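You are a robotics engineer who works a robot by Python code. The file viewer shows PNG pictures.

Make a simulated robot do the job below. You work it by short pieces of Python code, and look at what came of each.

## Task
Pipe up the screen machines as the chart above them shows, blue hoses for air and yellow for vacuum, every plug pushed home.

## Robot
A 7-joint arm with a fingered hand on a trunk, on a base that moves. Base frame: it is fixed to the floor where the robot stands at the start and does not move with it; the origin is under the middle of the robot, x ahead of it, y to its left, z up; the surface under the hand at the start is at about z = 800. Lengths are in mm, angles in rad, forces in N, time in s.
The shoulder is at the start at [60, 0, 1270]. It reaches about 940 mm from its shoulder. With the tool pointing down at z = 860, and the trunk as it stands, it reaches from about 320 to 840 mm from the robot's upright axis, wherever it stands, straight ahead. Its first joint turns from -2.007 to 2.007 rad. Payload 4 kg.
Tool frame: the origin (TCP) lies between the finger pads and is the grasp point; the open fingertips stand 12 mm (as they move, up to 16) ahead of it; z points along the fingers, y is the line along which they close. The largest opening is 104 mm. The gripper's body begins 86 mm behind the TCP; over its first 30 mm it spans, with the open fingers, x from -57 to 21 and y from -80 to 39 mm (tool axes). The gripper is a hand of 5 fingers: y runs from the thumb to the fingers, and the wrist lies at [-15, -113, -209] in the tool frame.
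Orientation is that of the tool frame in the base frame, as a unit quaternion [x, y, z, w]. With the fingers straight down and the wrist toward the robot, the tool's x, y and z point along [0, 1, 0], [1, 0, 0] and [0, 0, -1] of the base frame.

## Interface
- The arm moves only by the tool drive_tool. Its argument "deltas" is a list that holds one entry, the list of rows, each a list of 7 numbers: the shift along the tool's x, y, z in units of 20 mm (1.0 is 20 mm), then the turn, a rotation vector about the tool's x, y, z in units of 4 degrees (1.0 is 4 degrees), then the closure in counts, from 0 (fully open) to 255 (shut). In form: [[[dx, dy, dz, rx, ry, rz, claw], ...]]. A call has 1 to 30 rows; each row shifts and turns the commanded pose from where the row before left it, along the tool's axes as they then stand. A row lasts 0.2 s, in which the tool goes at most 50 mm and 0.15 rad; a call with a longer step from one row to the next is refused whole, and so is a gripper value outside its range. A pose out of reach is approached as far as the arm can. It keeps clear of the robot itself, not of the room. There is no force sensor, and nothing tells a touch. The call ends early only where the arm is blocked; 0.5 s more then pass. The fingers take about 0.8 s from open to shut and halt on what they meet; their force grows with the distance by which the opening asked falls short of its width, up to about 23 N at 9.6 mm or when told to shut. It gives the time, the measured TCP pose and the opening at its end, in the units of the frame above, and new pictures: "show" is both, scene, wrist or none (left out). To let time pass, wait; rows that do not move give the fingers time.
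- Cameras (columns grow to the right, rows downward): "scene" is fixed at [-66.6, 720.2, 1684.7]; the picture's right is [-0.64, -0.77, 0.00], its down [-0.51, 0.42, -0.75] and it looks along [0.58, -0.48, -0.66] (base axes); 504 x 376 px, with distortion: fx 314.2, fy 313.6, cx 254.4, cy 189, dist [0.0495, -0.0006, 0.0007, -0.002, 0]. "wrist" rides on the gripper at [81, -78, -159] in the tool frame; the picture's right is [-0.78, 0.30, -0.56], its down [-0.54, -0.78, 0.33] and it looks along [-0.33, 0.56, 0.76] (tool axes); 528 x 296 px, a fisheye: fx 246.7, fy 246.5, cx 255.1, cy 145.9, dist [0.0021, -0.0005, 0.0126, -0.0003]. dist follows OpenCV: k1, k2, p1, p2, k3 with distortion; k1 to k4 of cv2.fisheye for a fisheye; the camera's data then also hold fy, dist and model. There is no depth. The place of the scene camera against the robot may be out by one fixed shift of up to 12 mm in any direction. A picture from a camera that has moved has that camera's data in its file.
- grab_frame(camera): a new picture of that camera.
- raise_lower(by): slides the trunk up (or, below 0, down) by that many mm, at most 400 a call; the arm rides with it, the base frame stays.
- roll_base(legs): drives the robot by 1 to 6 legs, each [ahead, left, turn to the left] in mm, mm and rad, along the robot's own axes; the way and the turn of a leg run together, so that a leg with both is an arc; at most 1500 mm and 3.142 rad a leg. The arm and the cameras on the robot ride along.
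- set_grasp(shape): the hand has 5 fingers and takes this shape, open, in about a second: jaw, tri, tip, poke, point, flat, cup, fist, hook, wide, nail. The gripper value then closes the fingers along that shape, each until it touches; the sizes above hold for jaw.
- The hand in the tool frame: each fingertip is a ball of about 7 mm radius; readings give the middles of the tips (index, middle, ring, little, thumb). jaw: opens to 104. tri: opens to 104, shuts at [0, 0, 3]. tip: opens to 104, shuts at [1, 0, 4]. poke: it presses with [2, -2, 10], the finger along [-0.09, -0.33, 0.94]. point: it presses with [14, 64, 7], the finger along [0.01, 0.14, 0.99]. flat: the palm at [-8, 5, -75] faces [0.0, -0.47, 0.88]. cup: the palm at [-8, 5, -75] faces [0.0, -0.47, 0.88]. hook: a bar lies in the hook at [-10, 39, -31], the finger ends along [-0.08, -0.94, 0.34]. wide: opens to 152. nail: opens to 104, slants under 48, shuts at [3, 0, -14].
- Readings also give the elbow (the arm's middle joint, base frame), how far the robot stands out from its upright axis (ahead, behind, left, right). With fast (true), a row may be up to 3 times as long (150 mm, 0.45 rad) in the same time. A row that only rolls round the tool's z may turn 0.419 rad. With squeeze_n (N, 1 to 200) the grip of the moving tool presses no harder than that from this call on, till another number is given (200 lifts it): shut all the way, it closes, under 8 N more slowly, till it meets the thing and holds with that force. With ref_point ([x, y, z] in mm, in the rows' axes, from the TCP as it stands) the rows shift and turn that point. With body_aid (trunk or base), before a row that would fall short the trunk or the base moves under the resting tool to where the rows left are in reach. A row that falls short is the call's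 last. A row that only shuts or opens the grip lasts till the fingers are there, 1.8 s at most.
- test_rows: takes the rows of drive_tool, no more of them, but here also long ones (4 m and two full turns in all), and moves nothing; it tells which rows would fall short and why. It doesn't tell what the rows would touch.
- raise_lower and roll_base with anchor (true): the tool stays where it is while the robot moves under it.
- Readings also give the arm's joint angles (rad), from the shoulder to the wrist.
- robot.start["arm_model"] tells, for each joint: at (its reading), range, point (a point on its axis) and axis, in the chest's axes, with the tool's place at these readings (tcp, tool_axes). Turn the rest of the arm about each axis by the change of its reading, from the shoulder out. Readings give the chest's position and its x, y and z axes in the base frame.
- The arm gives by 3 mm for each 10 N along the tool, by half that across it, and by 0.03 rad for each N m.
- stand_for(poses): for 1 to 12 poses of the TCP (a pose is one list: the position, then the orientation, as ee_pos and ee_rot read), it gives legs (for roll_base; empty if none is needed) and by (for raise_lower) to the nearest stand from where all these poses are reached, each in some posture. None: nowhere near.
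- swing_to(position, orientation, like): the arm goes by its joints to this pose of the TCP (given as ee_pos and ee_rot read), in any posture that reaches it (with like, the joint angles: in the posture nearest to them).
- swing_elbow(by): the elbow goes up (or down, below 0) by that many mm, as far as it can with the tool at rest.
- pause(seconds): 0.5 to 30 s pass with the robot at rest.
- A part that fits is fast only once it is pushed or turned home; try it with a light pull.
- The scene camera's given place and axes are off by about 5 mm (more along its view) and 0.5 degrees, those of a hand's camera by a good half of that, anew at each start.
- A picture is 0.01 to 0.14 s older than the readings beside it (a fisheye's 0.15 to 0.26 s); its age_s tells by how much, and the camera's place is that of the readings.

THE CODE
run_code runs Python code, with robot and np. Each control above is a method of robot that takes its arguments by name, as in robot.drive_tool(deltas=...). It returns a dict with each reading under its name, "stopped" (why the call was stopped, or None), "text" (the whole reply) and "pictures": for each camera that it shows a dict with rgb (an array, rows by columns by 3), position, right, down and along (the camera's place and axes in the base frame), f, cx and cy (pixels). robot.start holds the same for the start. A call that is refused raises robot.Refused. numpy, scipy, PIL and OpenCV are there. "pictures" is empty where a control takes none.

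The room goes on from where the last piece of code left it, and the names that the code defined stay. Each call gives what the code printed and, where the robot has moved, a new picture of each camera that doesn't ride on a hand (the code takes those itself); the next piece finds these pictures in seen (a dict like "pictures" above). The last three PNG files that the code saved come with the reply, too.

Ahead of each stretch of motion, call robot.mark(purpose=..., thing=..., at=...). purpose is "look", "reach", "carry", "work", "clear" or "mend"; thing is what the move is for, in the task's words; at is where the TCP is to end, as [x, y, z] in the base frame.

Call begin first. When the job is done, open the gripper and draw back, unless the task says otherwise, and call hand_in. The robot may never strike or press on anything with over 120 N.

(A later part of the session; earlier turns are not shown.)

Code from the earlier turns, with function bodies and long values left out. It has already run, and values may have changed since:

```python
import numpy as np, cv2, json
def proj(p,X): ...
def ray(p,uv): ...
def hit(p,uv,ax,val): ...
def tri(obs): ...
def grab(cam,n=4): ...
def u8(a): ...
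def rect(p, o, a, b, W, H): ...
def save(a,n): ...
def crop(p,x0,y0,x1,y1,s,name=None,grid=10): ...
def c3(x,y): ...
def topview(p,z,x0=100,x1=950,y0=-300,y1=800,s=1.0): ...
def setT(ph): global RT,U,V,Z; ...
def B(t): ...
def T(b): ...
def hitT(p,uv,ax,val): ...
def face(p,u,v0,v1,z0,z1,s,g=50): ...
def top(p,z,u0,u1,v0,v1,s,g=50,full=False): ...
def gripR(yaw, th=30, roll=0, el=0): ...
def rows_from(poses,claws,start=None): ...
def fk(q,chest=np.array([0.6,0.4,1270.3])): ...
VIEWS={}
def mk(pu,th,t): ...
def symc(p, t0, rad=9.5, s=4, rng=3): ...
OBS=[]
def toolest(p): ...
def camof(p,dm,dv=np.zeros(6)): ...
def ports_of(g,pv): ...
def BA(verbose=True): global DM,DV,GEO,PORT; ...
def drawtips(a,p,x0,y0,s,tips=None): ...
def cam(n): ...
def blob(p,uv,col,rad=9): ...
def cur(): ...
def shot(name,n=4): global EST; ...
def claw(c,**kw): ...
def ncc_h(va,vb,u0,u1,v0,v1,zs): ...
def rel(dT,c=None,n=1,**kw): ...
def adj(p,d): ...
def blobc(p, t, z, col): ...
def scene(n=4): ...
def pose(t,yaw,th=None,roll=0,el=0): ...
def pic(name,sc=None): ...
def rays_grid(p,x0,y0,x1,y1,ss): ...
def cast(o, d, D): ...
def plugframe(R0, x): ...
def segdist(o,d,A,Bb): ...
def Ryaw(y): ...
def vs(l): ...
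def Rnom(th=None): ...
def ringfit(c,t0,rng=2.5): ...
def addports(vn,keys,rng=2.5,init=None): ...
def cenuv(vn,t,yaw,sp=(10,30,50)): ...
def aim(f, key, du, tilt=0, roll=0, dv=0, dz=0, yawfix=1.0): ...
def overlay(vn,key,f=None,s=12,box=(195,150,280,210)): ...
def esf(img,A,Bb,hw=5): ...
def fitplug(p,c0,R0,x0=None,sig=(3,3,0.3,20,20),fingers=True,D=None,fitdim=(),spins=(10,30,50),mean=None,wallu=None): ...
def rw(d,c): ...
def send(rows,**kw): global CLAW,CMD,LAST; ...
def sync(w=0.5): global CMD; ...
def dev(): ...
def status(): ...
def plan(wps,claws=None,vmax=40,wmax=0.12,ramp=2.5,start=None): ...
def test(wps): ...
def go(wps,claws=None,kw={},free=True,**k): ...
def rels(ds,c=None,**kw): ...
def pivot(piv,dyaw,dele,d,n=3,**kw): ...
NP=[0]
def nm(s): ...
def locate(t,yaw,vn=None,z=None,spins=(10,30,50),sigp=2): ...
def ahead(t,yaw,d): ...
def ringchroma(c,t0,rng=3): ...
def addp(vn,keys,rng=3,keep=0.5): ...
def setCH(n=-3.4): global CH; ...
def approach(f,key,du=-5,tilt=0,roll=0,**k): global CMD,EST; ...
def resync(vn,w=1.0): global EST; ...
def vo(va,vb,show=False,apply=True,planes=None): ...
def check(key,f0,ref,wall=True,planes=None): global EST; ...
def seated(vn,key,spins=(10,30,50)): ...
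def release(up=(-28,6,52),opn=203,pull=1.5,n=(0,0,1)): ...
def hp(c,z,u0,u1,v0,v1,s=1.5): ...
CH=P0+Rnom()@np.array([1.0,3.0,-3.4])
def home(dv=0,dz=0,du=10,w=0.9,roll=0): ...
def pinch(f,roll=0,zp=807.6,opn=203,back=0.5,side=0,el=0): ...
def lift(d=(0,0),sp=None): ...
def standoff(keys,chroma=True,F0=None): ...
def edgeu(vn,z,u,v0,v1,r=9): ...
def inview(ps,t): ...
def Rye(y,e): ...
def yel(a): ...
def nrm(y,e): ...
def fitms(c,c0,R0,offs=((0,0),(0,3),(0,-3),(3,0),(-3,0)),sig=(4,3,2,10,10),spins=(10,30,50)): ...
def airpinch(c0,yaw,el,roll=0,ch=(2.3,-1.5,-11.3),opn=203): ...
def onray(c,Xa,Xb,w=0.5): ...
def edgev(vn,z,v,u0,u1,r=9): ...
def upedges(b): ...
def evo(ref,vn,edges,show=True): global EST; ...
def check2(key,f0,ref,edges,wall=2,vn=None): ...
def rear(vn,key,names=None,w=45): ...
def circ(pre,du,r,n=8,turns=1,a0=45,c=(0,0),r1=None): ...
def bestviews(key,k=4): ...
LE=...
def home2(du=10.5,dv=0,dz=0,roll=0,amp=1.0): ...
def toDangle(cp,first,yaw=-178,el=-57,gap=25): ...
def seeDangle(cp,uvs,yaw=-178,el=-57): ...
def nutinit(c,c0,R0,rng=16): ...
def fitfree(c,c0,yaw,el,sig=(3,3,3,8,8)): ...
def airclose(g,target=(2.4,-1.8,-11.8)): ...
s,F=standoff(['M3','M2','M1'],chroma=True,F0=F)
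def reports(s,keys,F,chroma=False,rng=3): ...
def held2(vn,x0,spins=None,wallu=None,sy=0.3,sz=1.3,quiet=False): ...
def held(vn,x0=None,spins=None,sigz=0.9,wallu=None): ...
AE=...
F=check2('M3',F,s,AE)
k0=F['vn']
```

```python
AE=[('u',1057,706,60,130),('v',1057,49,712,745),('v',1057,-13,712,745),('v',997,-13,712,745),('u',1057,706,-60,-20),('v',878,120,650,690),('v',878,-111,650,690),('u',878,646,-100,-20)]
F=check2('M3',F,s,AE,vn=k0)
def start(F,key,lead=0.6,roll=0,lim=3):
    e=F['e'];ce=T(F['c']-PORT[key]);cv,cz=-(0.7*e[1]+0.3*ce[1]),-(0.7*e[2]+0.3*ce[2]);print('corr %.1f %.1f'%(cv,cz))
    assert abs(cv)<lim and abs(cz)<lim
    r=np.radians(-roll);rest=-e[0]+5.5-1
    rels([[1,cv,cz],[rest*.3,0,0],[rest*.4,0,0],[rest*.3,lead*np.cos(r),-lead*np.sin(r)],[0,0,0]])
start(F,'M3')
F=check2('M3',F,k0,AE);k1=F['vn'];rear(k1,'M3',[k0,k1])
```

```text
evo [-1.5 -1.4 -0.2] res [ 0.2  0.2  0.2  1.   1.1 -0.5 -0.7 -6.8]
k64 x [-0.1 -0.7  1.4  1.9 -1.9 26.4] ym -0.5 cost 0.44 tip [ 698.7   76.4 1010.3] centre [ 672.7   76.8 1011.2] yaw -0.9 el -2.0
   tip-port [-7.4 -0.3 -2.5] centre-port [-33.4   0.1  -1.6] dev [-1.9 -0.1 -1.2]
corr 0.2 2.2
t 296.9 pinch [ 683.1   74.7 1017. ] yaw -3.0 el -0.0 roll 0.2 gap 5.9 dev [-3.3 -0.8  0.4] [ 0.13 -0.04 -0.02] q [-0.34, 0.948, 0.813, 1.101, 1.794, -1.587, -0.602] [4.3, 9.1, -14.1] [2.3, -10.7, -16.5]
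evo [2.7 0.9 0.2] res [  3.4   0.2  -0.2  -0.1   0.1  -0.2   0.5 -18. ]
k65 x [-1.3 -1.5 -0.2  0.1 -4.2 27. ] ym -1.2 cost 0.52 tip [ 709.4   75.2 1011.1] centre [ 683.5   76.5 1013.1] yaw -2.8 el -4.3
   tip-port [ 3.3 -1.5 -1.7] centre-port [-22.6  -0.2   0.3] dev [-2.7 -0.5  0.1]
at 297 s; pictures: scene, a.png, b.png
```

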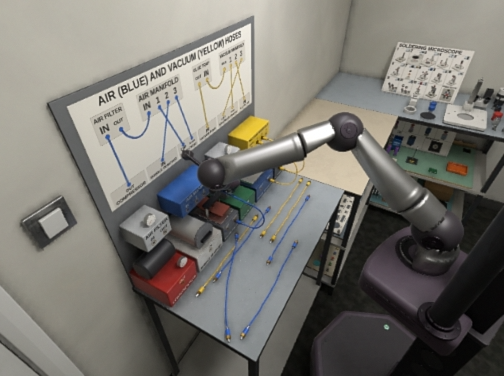

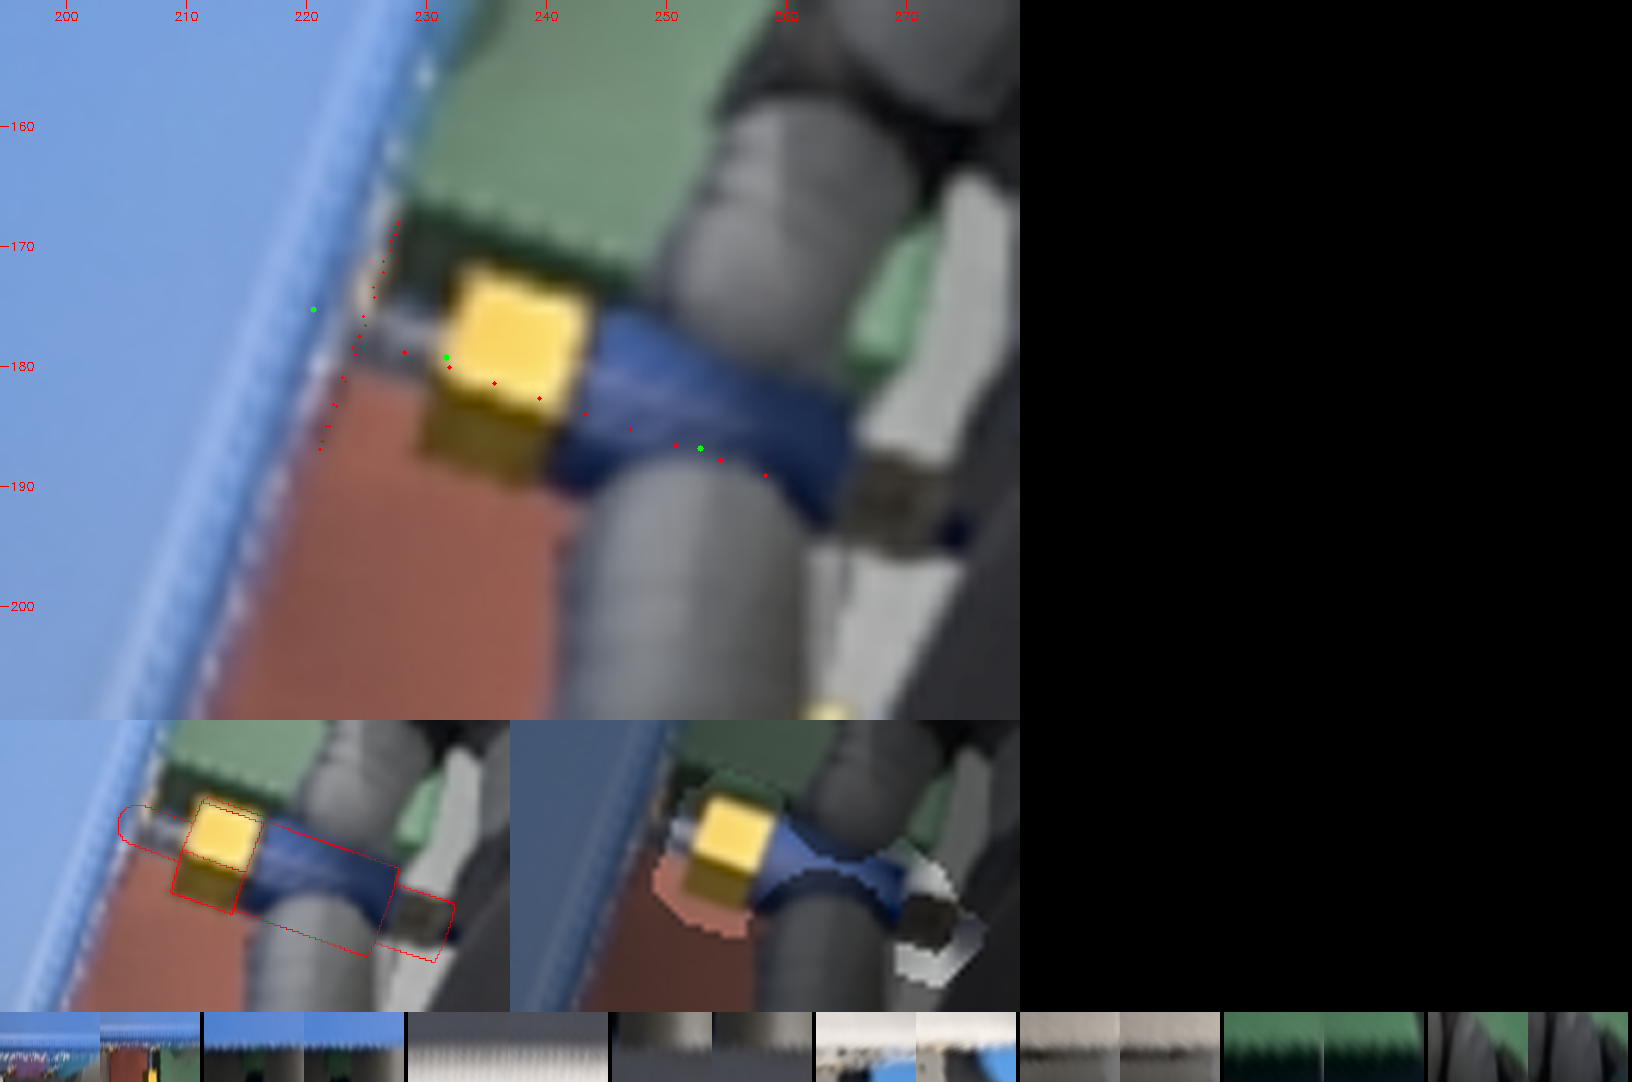

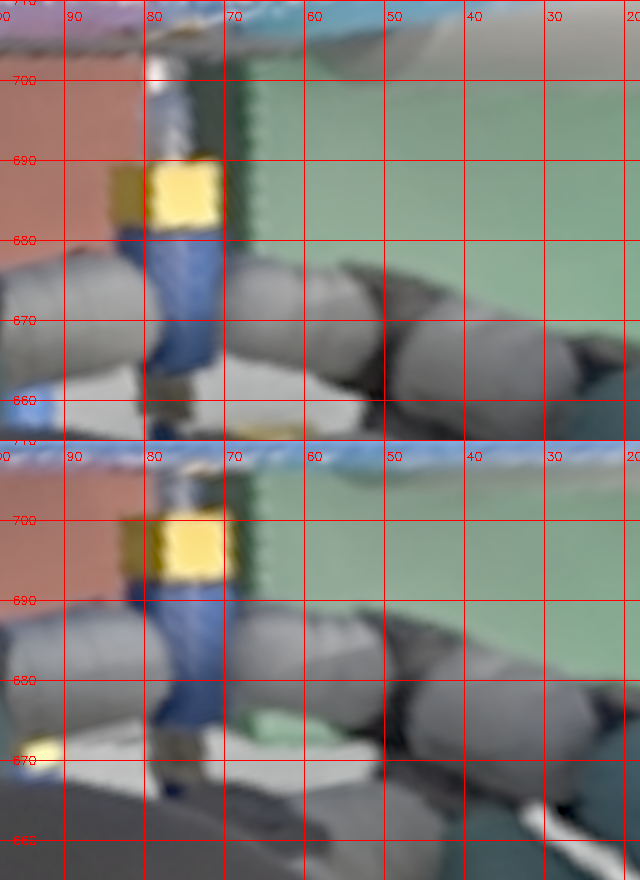

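```python
AE=AE[:-1]
home2(10,-0.2,-0.5)
F=check2('M3',F,k1,AE);k2=F['vn'];rear(k2,'M3',[k1,k2])
```

```text
t 299.2 pinch [ 690.5   75.6 1016.2] yaw -3.0 el -0.0 roll 0.2 gap 6.4 dev [-5.9 -0.9  0.1] [ 0.13 -0.04 -0.02] q [-0.354, 0.969, 0.806, 1.056, 1.787, -1.59, -0.623] [3.7, 10.0, -14.1] [0.8, -10.3, -15.9]
evo [-1.  -0.8  0.6] res [-1.6  0.2 -0.1  0.1  1.3  0.1 -0.4]
k66 x [-3.1 -1.7  0.6 -0.2 -1.4 27.6] ym -1.8 cost 0.53 tip [ 714.2   75.6 1012.9] centre [ 688.3   77.1 1013.5] yaw -3.3 el -1.4
   tip-port [ 8.1 -1.1  0.1] centre-port [-17.8   0.4   0.7] dev [-6.2 -0.8  0.2]
at 299 s; pictures: scene, a.png, b.png
```

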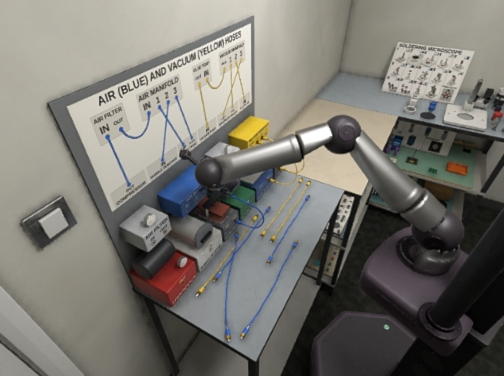

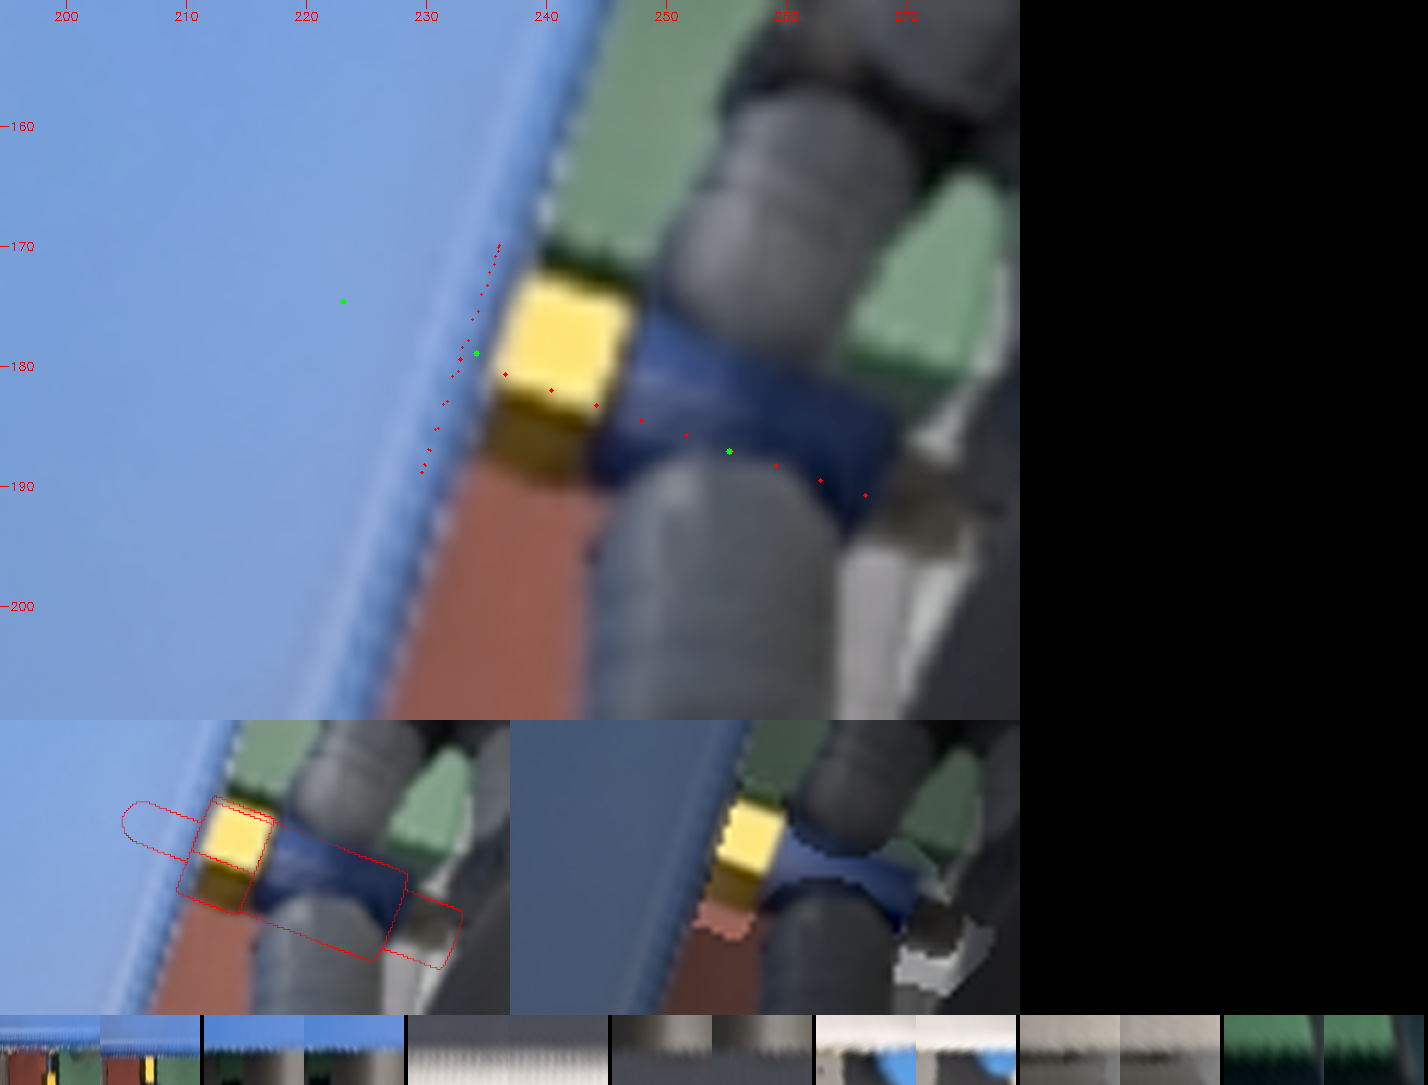

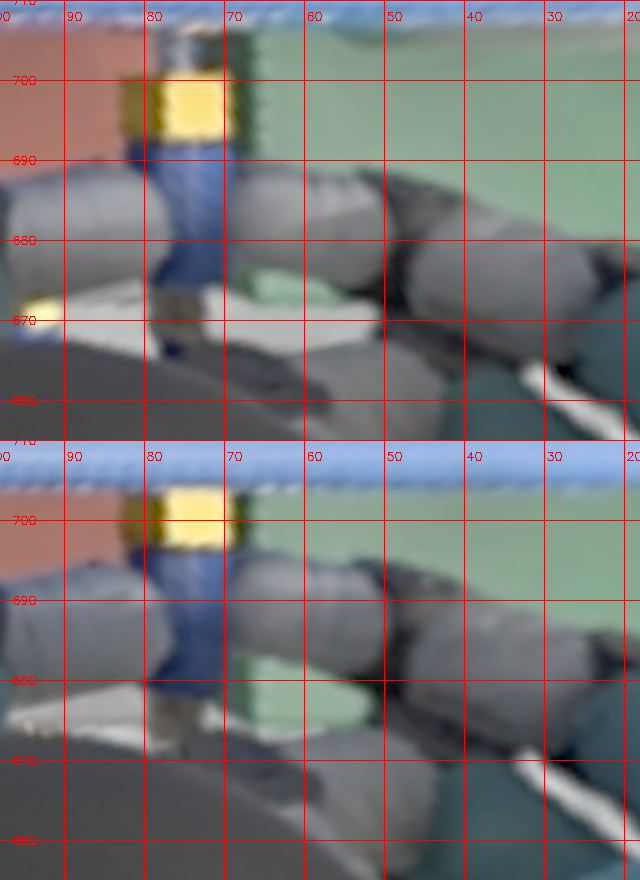

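```python
mk('clear','blue plug in air manifold port 3',[655,82,1065])
release(up=(-30,8,48))
vn=nm('r');shot(vn);evo(k0,vn,AE);g=seated(vn,'M3');g2=seated(vn,'DOWN');save(vs([g['img'],g2['img']]),'a.png');rear(vn,'M3')
p=scene(8);save(top(p,805,330,680,-400,420,1.7),'c.png')
```

```text
t 300.1 pinch [ 690.5   75.8 1017.1] yaw -3.0 el 0.1 roll 0.2 gap 5.3 dev [ 1.7 -0.4  0.9] [ 0.1  -0.15 -0.03] q [-0.347, 0.958, 0.81, 1.079, 1.789, -1.588, -0.613] [4.0, 8.9, -14.8] [1.3, -10.3, -15.3]
t 301.9 pinch [ 659.3   84.4 1064.3] yaw -3.0 el -0.1 roll 0.2 gap 21.4 dev [0.  0.2 0.2] [ 0.15  0.07 -0.02] q [-0.33, 0.846, 0.852, 1.145, 1.841, -1.649, -0.618] [1.9, 17.8, -14.2] [2.3, -18.8, -14.6]
evo [ 2.2  0.  -0.8] res [-0.2  1.2  1.6 -1.8  0.3 -0.3 -0.4]
r67 M3 centre-port [-17.4  -0.8   0.2] [-0.4 -0.8  0.2 -1.  -1.3 24.6] cost 0.37
r67 DOWN centre-port [-24.3  -1.2  -0. ] [-7.3 -1.2 -0.  -1.9 -0.1 10. ] cost 1.09
at 302 s; pictures: scene, a.png, b.png, c.png
```

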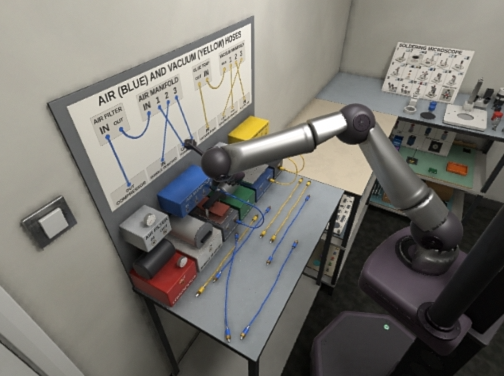

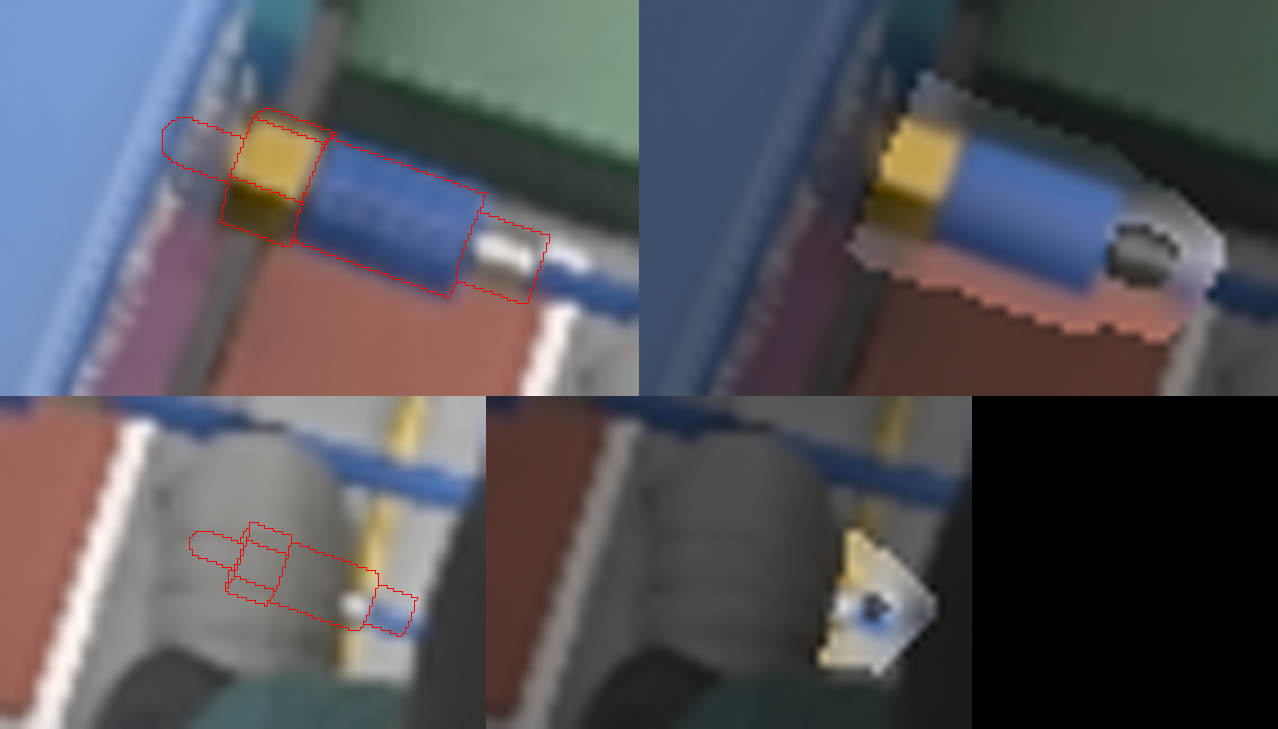

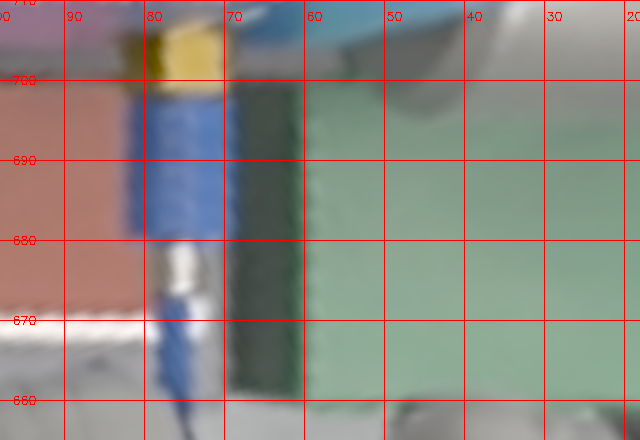

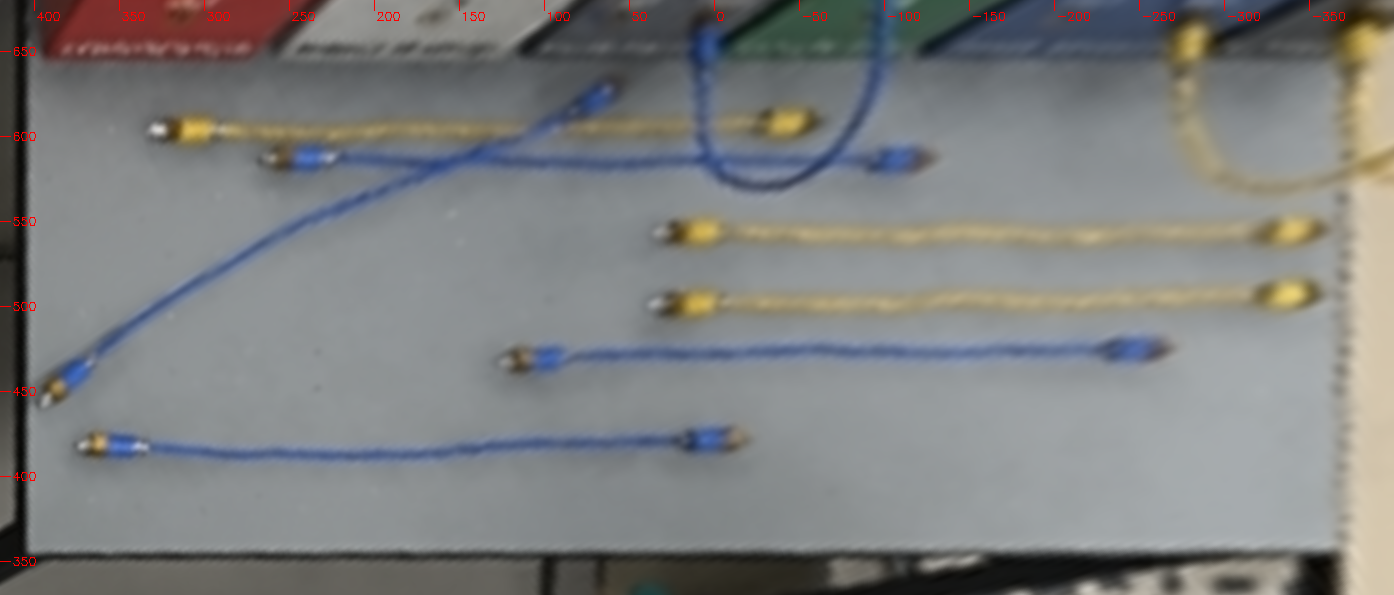

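```python
mk('reach','blue hose for UP',[468,100,808])
go([pose([570,95,1070],12),pose([465,100,990],55),pose([450,100,885],88),pose([467,100,829],92)],[203]*4,vmax=38,wmax=0.14)
f=locate([468.5,100],92);save(f['img'],'a.png');crop(cam(f'h{NP[0]}'),0,0,528,296,2,'b.png',grid=20)
```

```text
t 306.4 pinch [467.4 101.  829. ] yaw 92.1 el 0.3 roll 0.2 gap 21.4 dev [0.4 1.  0. ] [0.25 0.23 0.13] q [0.379, 1.007, 0.937, 2.229, 0.49, -0.489, -0.754] [1.9, 17.8, -14.2] [2.3, -18.8, -14.6]
h68 plug [469.8  98.  805.6] yaw 93.8 [-2.  -1.2 -0.   1.8 -0.2 27.8] cost 0.19
at 306 s; pictures: scene, a.png, b.png
```

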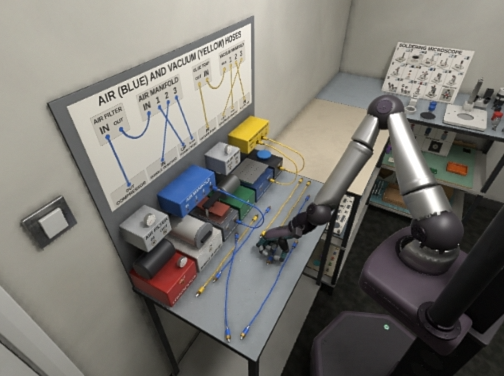

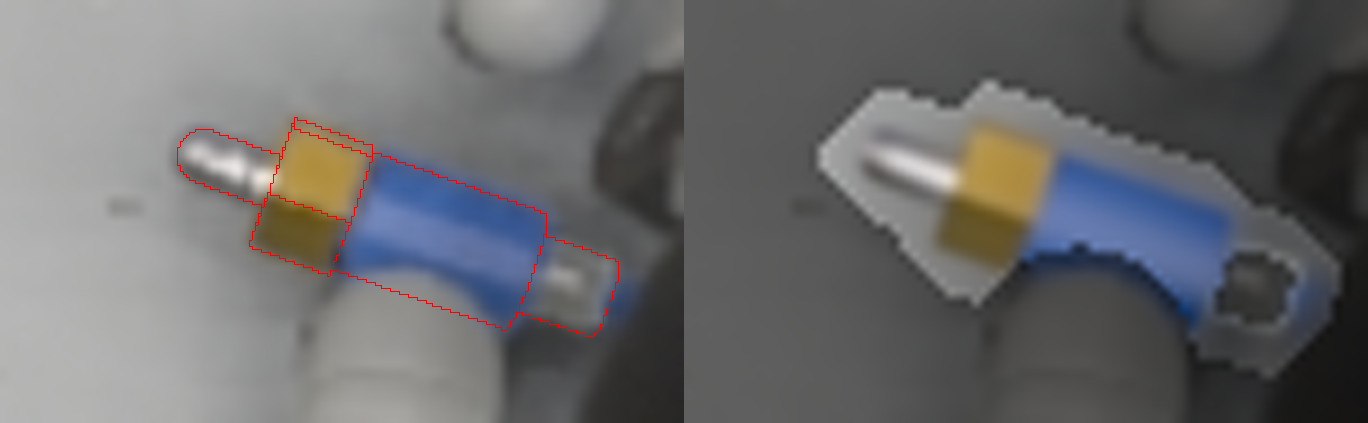

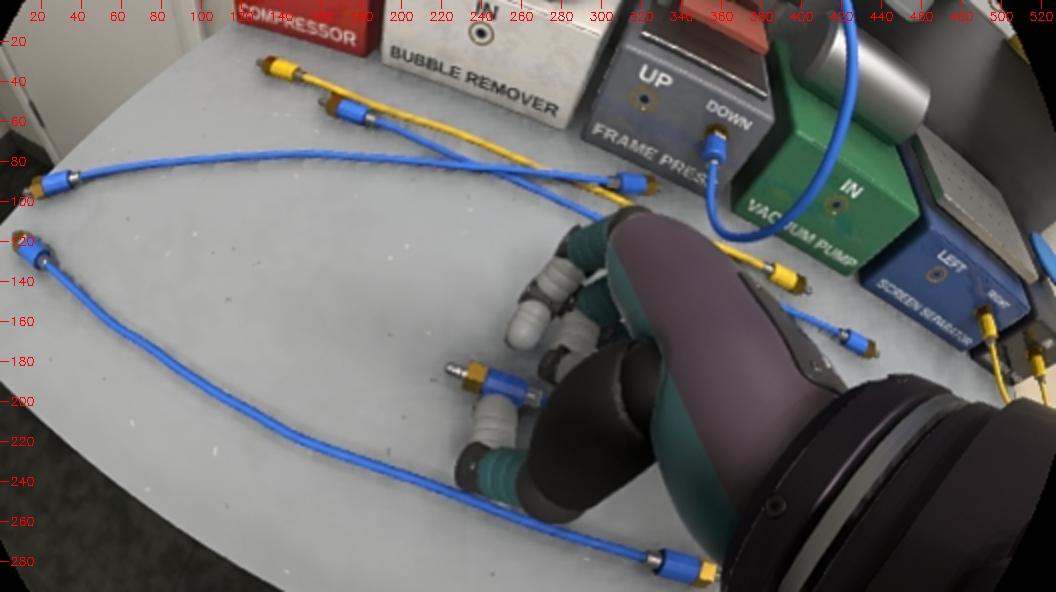

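```python
pinch(f,opn=205,back=1.0)
F=lift((-1,-2))
k=[addp('h68',['UP','PUMP','LEFT']),addports('h68',['BUB']),addp('h52',['UP','DOWN','PUMP','LEFT']),addports('h52',['BUB'])]
save(vs([np.hstack([k[0]]),k[2],np.hstack([k[1],k[3]])]),'b.png')
```

```text
t 307.7 pinch [469.1  96.6 807.8] yaw 93.5 el 0.0 roll -0.3 gap 21.4 dev [-0.7 -0.4  0.2] [ 0.06 -0.34 -0.23] q [0.4, 1.101, 0.923, 2.208, 0.424, -0.51, -0.803] [1.9, 17.8, -14.2] [2.3, -18.8, -14.6]
t 309.0 pinch [469.1  96.6 807.3] yaw 93.5 el 0.0 roll -0.3 gap 7.7 dev [-0.7 -0.4 -0.3] [ 0.06 -0.34 -0.23] q [0.4, 1.103, 0.922, 2.208, 0.422, -0.511, -0.803] [4.5, 9.0, -14.3] [3.1, -13.6, -15.4]
t 310.1 pinch [468.7  96.1 828.8] yaw 93.5 el 0.0 roll -0.3 gap 7.4 dev [-0.1  1.1 -0.8] [ 0.06 -0.34 -0.23] q [0.407, 1.018, 0.944, 2.224, 0.476, -0.464, -0.792] [3.2, 9.5, -13.5] [3.1, -13.6, -15.4]
c69 x [-0.3 -0.   0.5  1.5  3.  31.1] ym 0.0 cost 0.30 tip [463.3 122.4 827.1] centre [465.6  96.5 825.7] yaw 95.1 el 3.1
h68 UP 0.10 [ 0.1 -0.7]; PUMP 0.45 [-0.3 -1. ]; LEFT 0.38 [-0.4 -0.9]
h68 BUB 0.04 [ 0.5 -0.2]
h52 UP 0.17 [-1.3  0.6]; DOWN 0.36 [-1.6  0.2]; PUMP 0.55 [-1.9 -0.3]; LEFT 0.39 [-1.8 -0.4]
h52 BUB 0.02 [-0.4  1.2]
at 310 s; pictures: scene, a.png, b.png
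```

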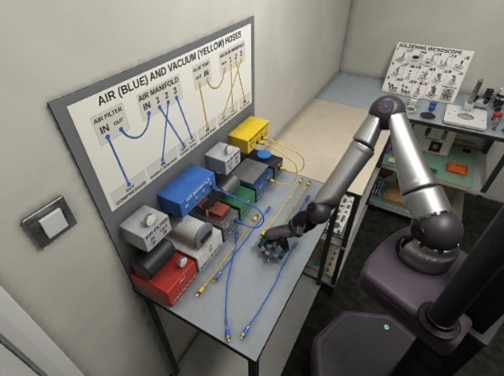

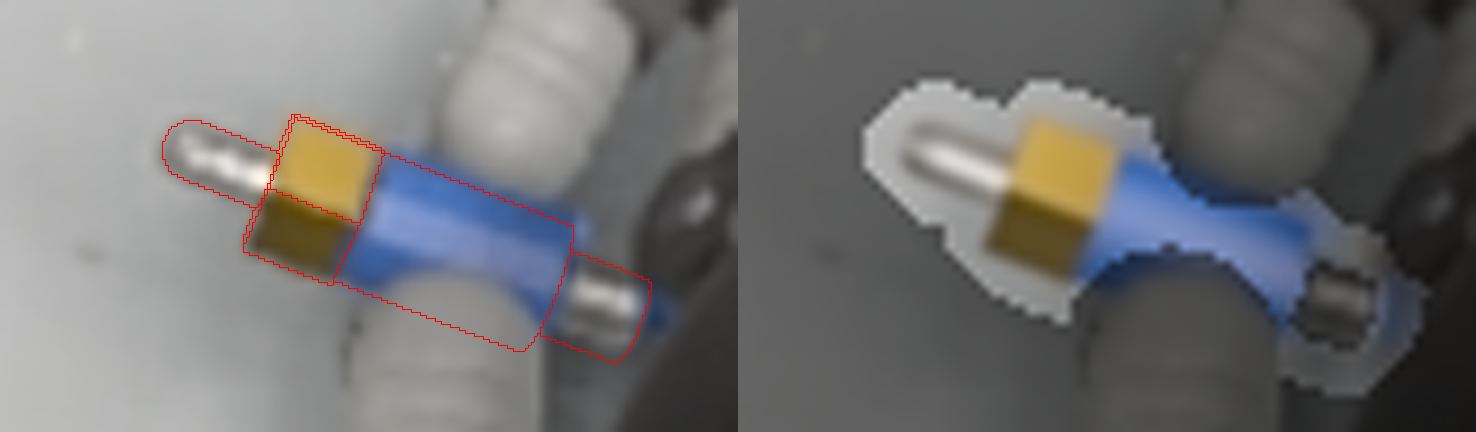

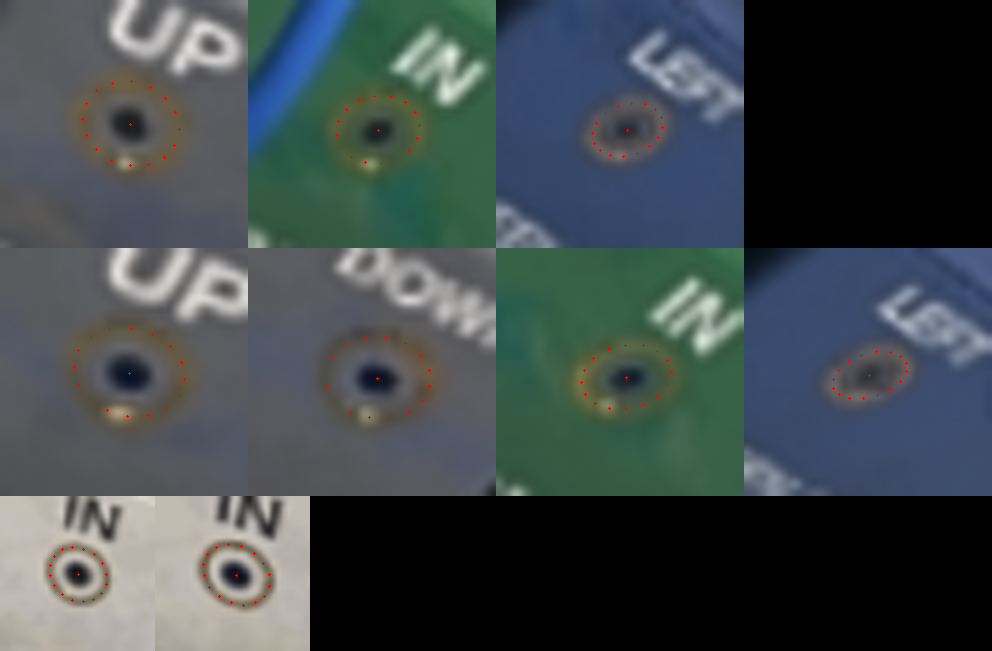

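```python
sync(1.0)
mk('carry','blue hose plug to the UP port',[576,83,855])
go([pose([457,86,900],92),pose([455,45,1020],90,el=8),pose([460,-20,1130],88,el=18),pose([456,-55,1192],70,el=25),pose([425,10,1200],34,el=25),pose([394,82,1175],2,el=25)],kw=dict(squeeze_n=20),vmax=32,wmax=0.11,ramp=5.5)
go([pose([398,85,1075],0,el=20),pose([478,87,958],0,el=8,roll=-4),pose([540,86,887],0,roll=-10),pose([576,84,855],0,el=-4,roll=-10)],vmax=30,ramp=3.5)
s,F=standoff(['UP'],F0=F)
```

```text
t 317.6 pinch [ 394.7   81.8 1176.4] yaw 2.3 el 24.9 roll -0.3 gap 4.4 dev [ 0.7 -0.2  1.4] [-0.31  0.04  0.14] q [1.03, 0.222, 2.381, 2.072, 2.026, -1.585, -0.103] [3.4, 8.0, -13.2] [3.4, -12.3, -15.3]
t 322.7 pinch [575.6  83.1 855.8] yaw -0.2 el -4.1 roll -10.2 gap 4.4 dev [-0.4 -0.9  0.8] [-0.27  0.1  -0.2 ] q [-0.361, 1.108, 0.792, 1.52, 1.627, -1.606, -0.204] [3.4, 8.0, -13.2] [4.5, -12.4, -14.6]
s70 UP 0.54 [ 0.2 -0.3]
None [] [ 645.5  848.6  706.  1012.9]
s70 x [ 1.2 -0.1 -1.  -3.  13.5 26.9] ym 0.2 cost 0.53 tip [603.3  85.5 855.3] centre [577.7  85.9 850.9] yaw -0.7 el 9.8
at 323 s; pictures: scene, b.png, a.png
```

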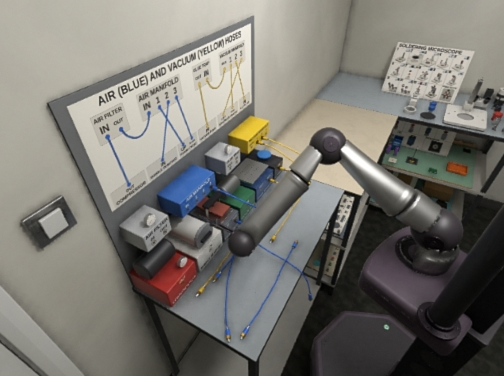

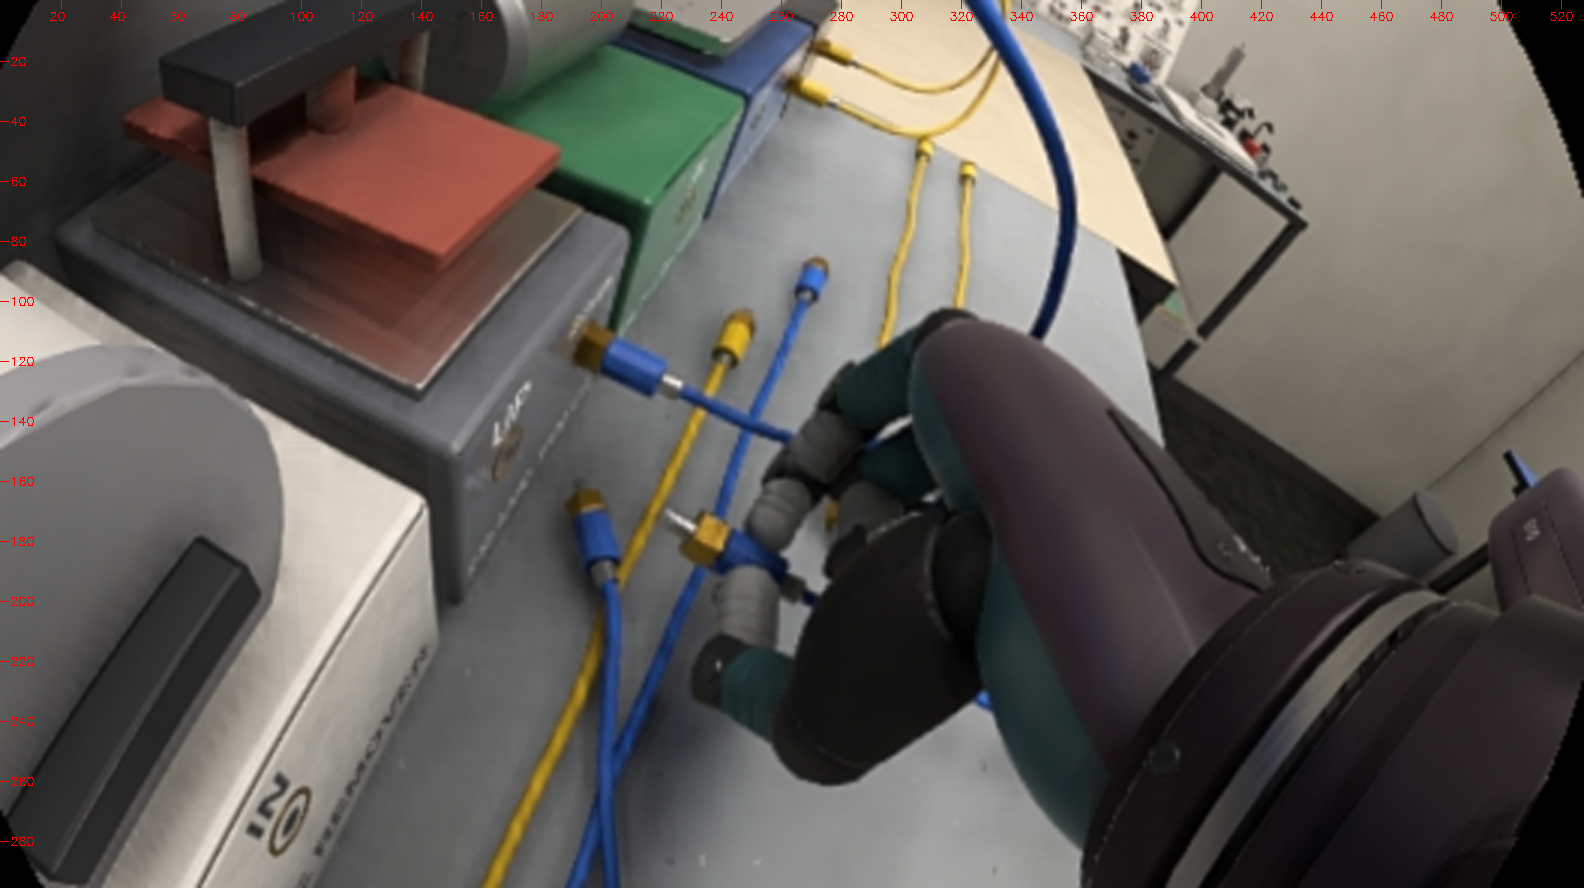

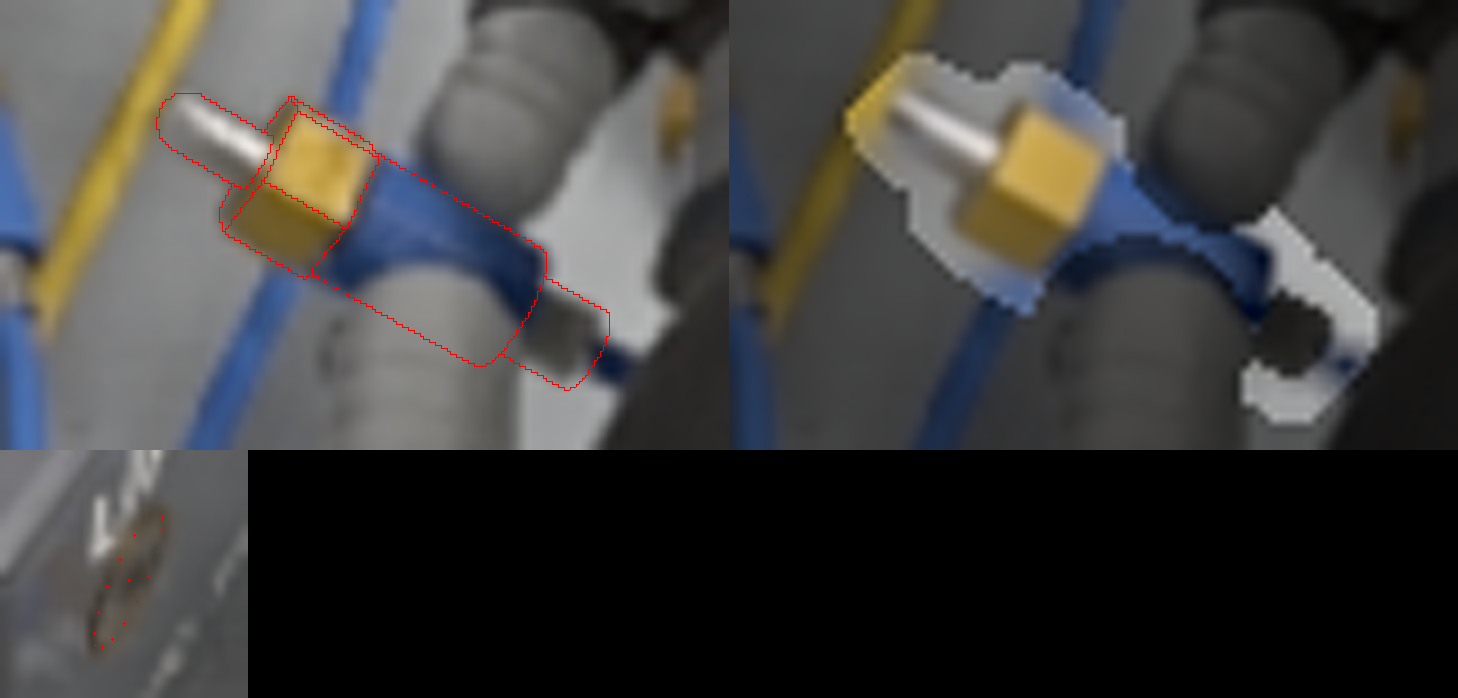

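```python
k=addports(s,['BUB']);k2=addp(s,['UP'],keep=0.6);BA(False);setT(GEO[0]);print(T(DV[s][:3]).round(1),[(o[1],(o[2]-proj(cam(s),PORT[o[1]])).round(1).tolist()) for o in OBS if o[0]==s],GEO[1:].round(1))
seated(s,'DOWN');F=held(s,F['x']);resync(s)
ims=[face(cam(n_),668,110,270,860,1010,2.6,g=20) for n_ in (s,'l2','w1')]+[face(p,668,110,270,860,1010,2.6,g=20)]
save(np.vstack([np.hstack(ims[:2]),np.hstack(ims[2:])]),'a.png')
R_=aim(F,'UP',9,2.5,-4);print('camera at home',T(R_[0]+R_[1]@[81,-78,-159]).round(0));R_=aim(F,'UP',9,2.5,-10);print(T(R_[0]+R_[1]@[81,-78,-159]).round(0))
```

```text
s70 BUB 0.19 [ 0.4 -0.6]
s70 UP 0.54 [ 0.4 -0.5]
[ 0.   0.3 -0. ] [('BUB', [0.0, -0.0]), ('UP', [0.0, -0.1])] [ 645.4  848.8  706.  1013.1]
s70 DOWN centre-port [-17.3   0.9   0.1] [-0.3  0.9  0.1 -1.5  0.3 32.8] cost 0.33
s70 x [ 1.2  0.  -0.8 -3.  14.2 26.7] ym 0.2 cost 0.51 tip [603.3  86.  855.8] centre [577.8  86.3 851. ] yaw -0.6 el 10.5
camera at home [ 675.  172. 1004.]
[675. 188. 994.]
at 323 s; pictures: a.png
```

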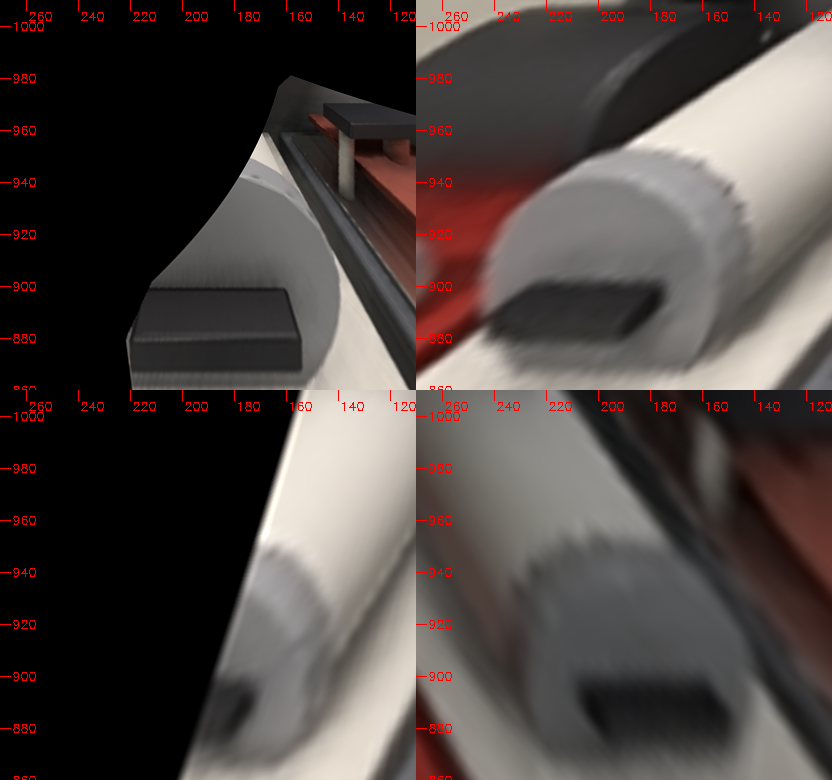

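```python
mk('work','push the blue plug into UP',[628,83,852])
approach(F,'UP',du=-5.5,tilt=2,roll=-8)
LE['UP']=[('u',878,646,-90,-20),('u',878,646,125,165),('v',878,110.5,650,660),('v',878,12.5,648,656),('v',878,-111,650,690),('v',878,120,650,690)]
F=check2('UP',F,s,LE['UP']);k0=F['vn'];seated(k0,'DOWN');crop(cam(k0),0,0,528,296,2,'b.png',grid=20)
```

```text
t 324.7 pinch [613.5  82.1 852.1] yaw 1.6 el -12.5 roll -7.1 gap 4.4 dev [ 0.7 -0.  -0.7] [ 0.29 -0.05  0.23] q [-0.344, 1.164, 0.813, 1.321, 1.679, -1.595, -0.483] [3.4, 8.0, -13.2] [4.5, -12.4, -14.6]
evo [-1.3  0.5  0.3] res [ 0.3 -0.3  3.2 -0.6  0.1 -0.7]
k71 x [ 1.4  0.  -1.2 -2.7 13.8 28.7] ym 0.2 cost 0.52 tip [639.5  84.9 847.8] centre [613.5  84.6 847.1] yaw 0.7 el 1.5
   tip-port [-5.9  0.2 -1.1] centre-port [-31.9  -0.1  -1.7] dev [-0.7  0.1 -0.2]
k71 DOWN centre-port [-18.    1.    0.1] [-1.   1.   0.1 -1.1  0.1 31.4] cost 0.46
at 325 s; pictures: scene, a.png, b.png
```

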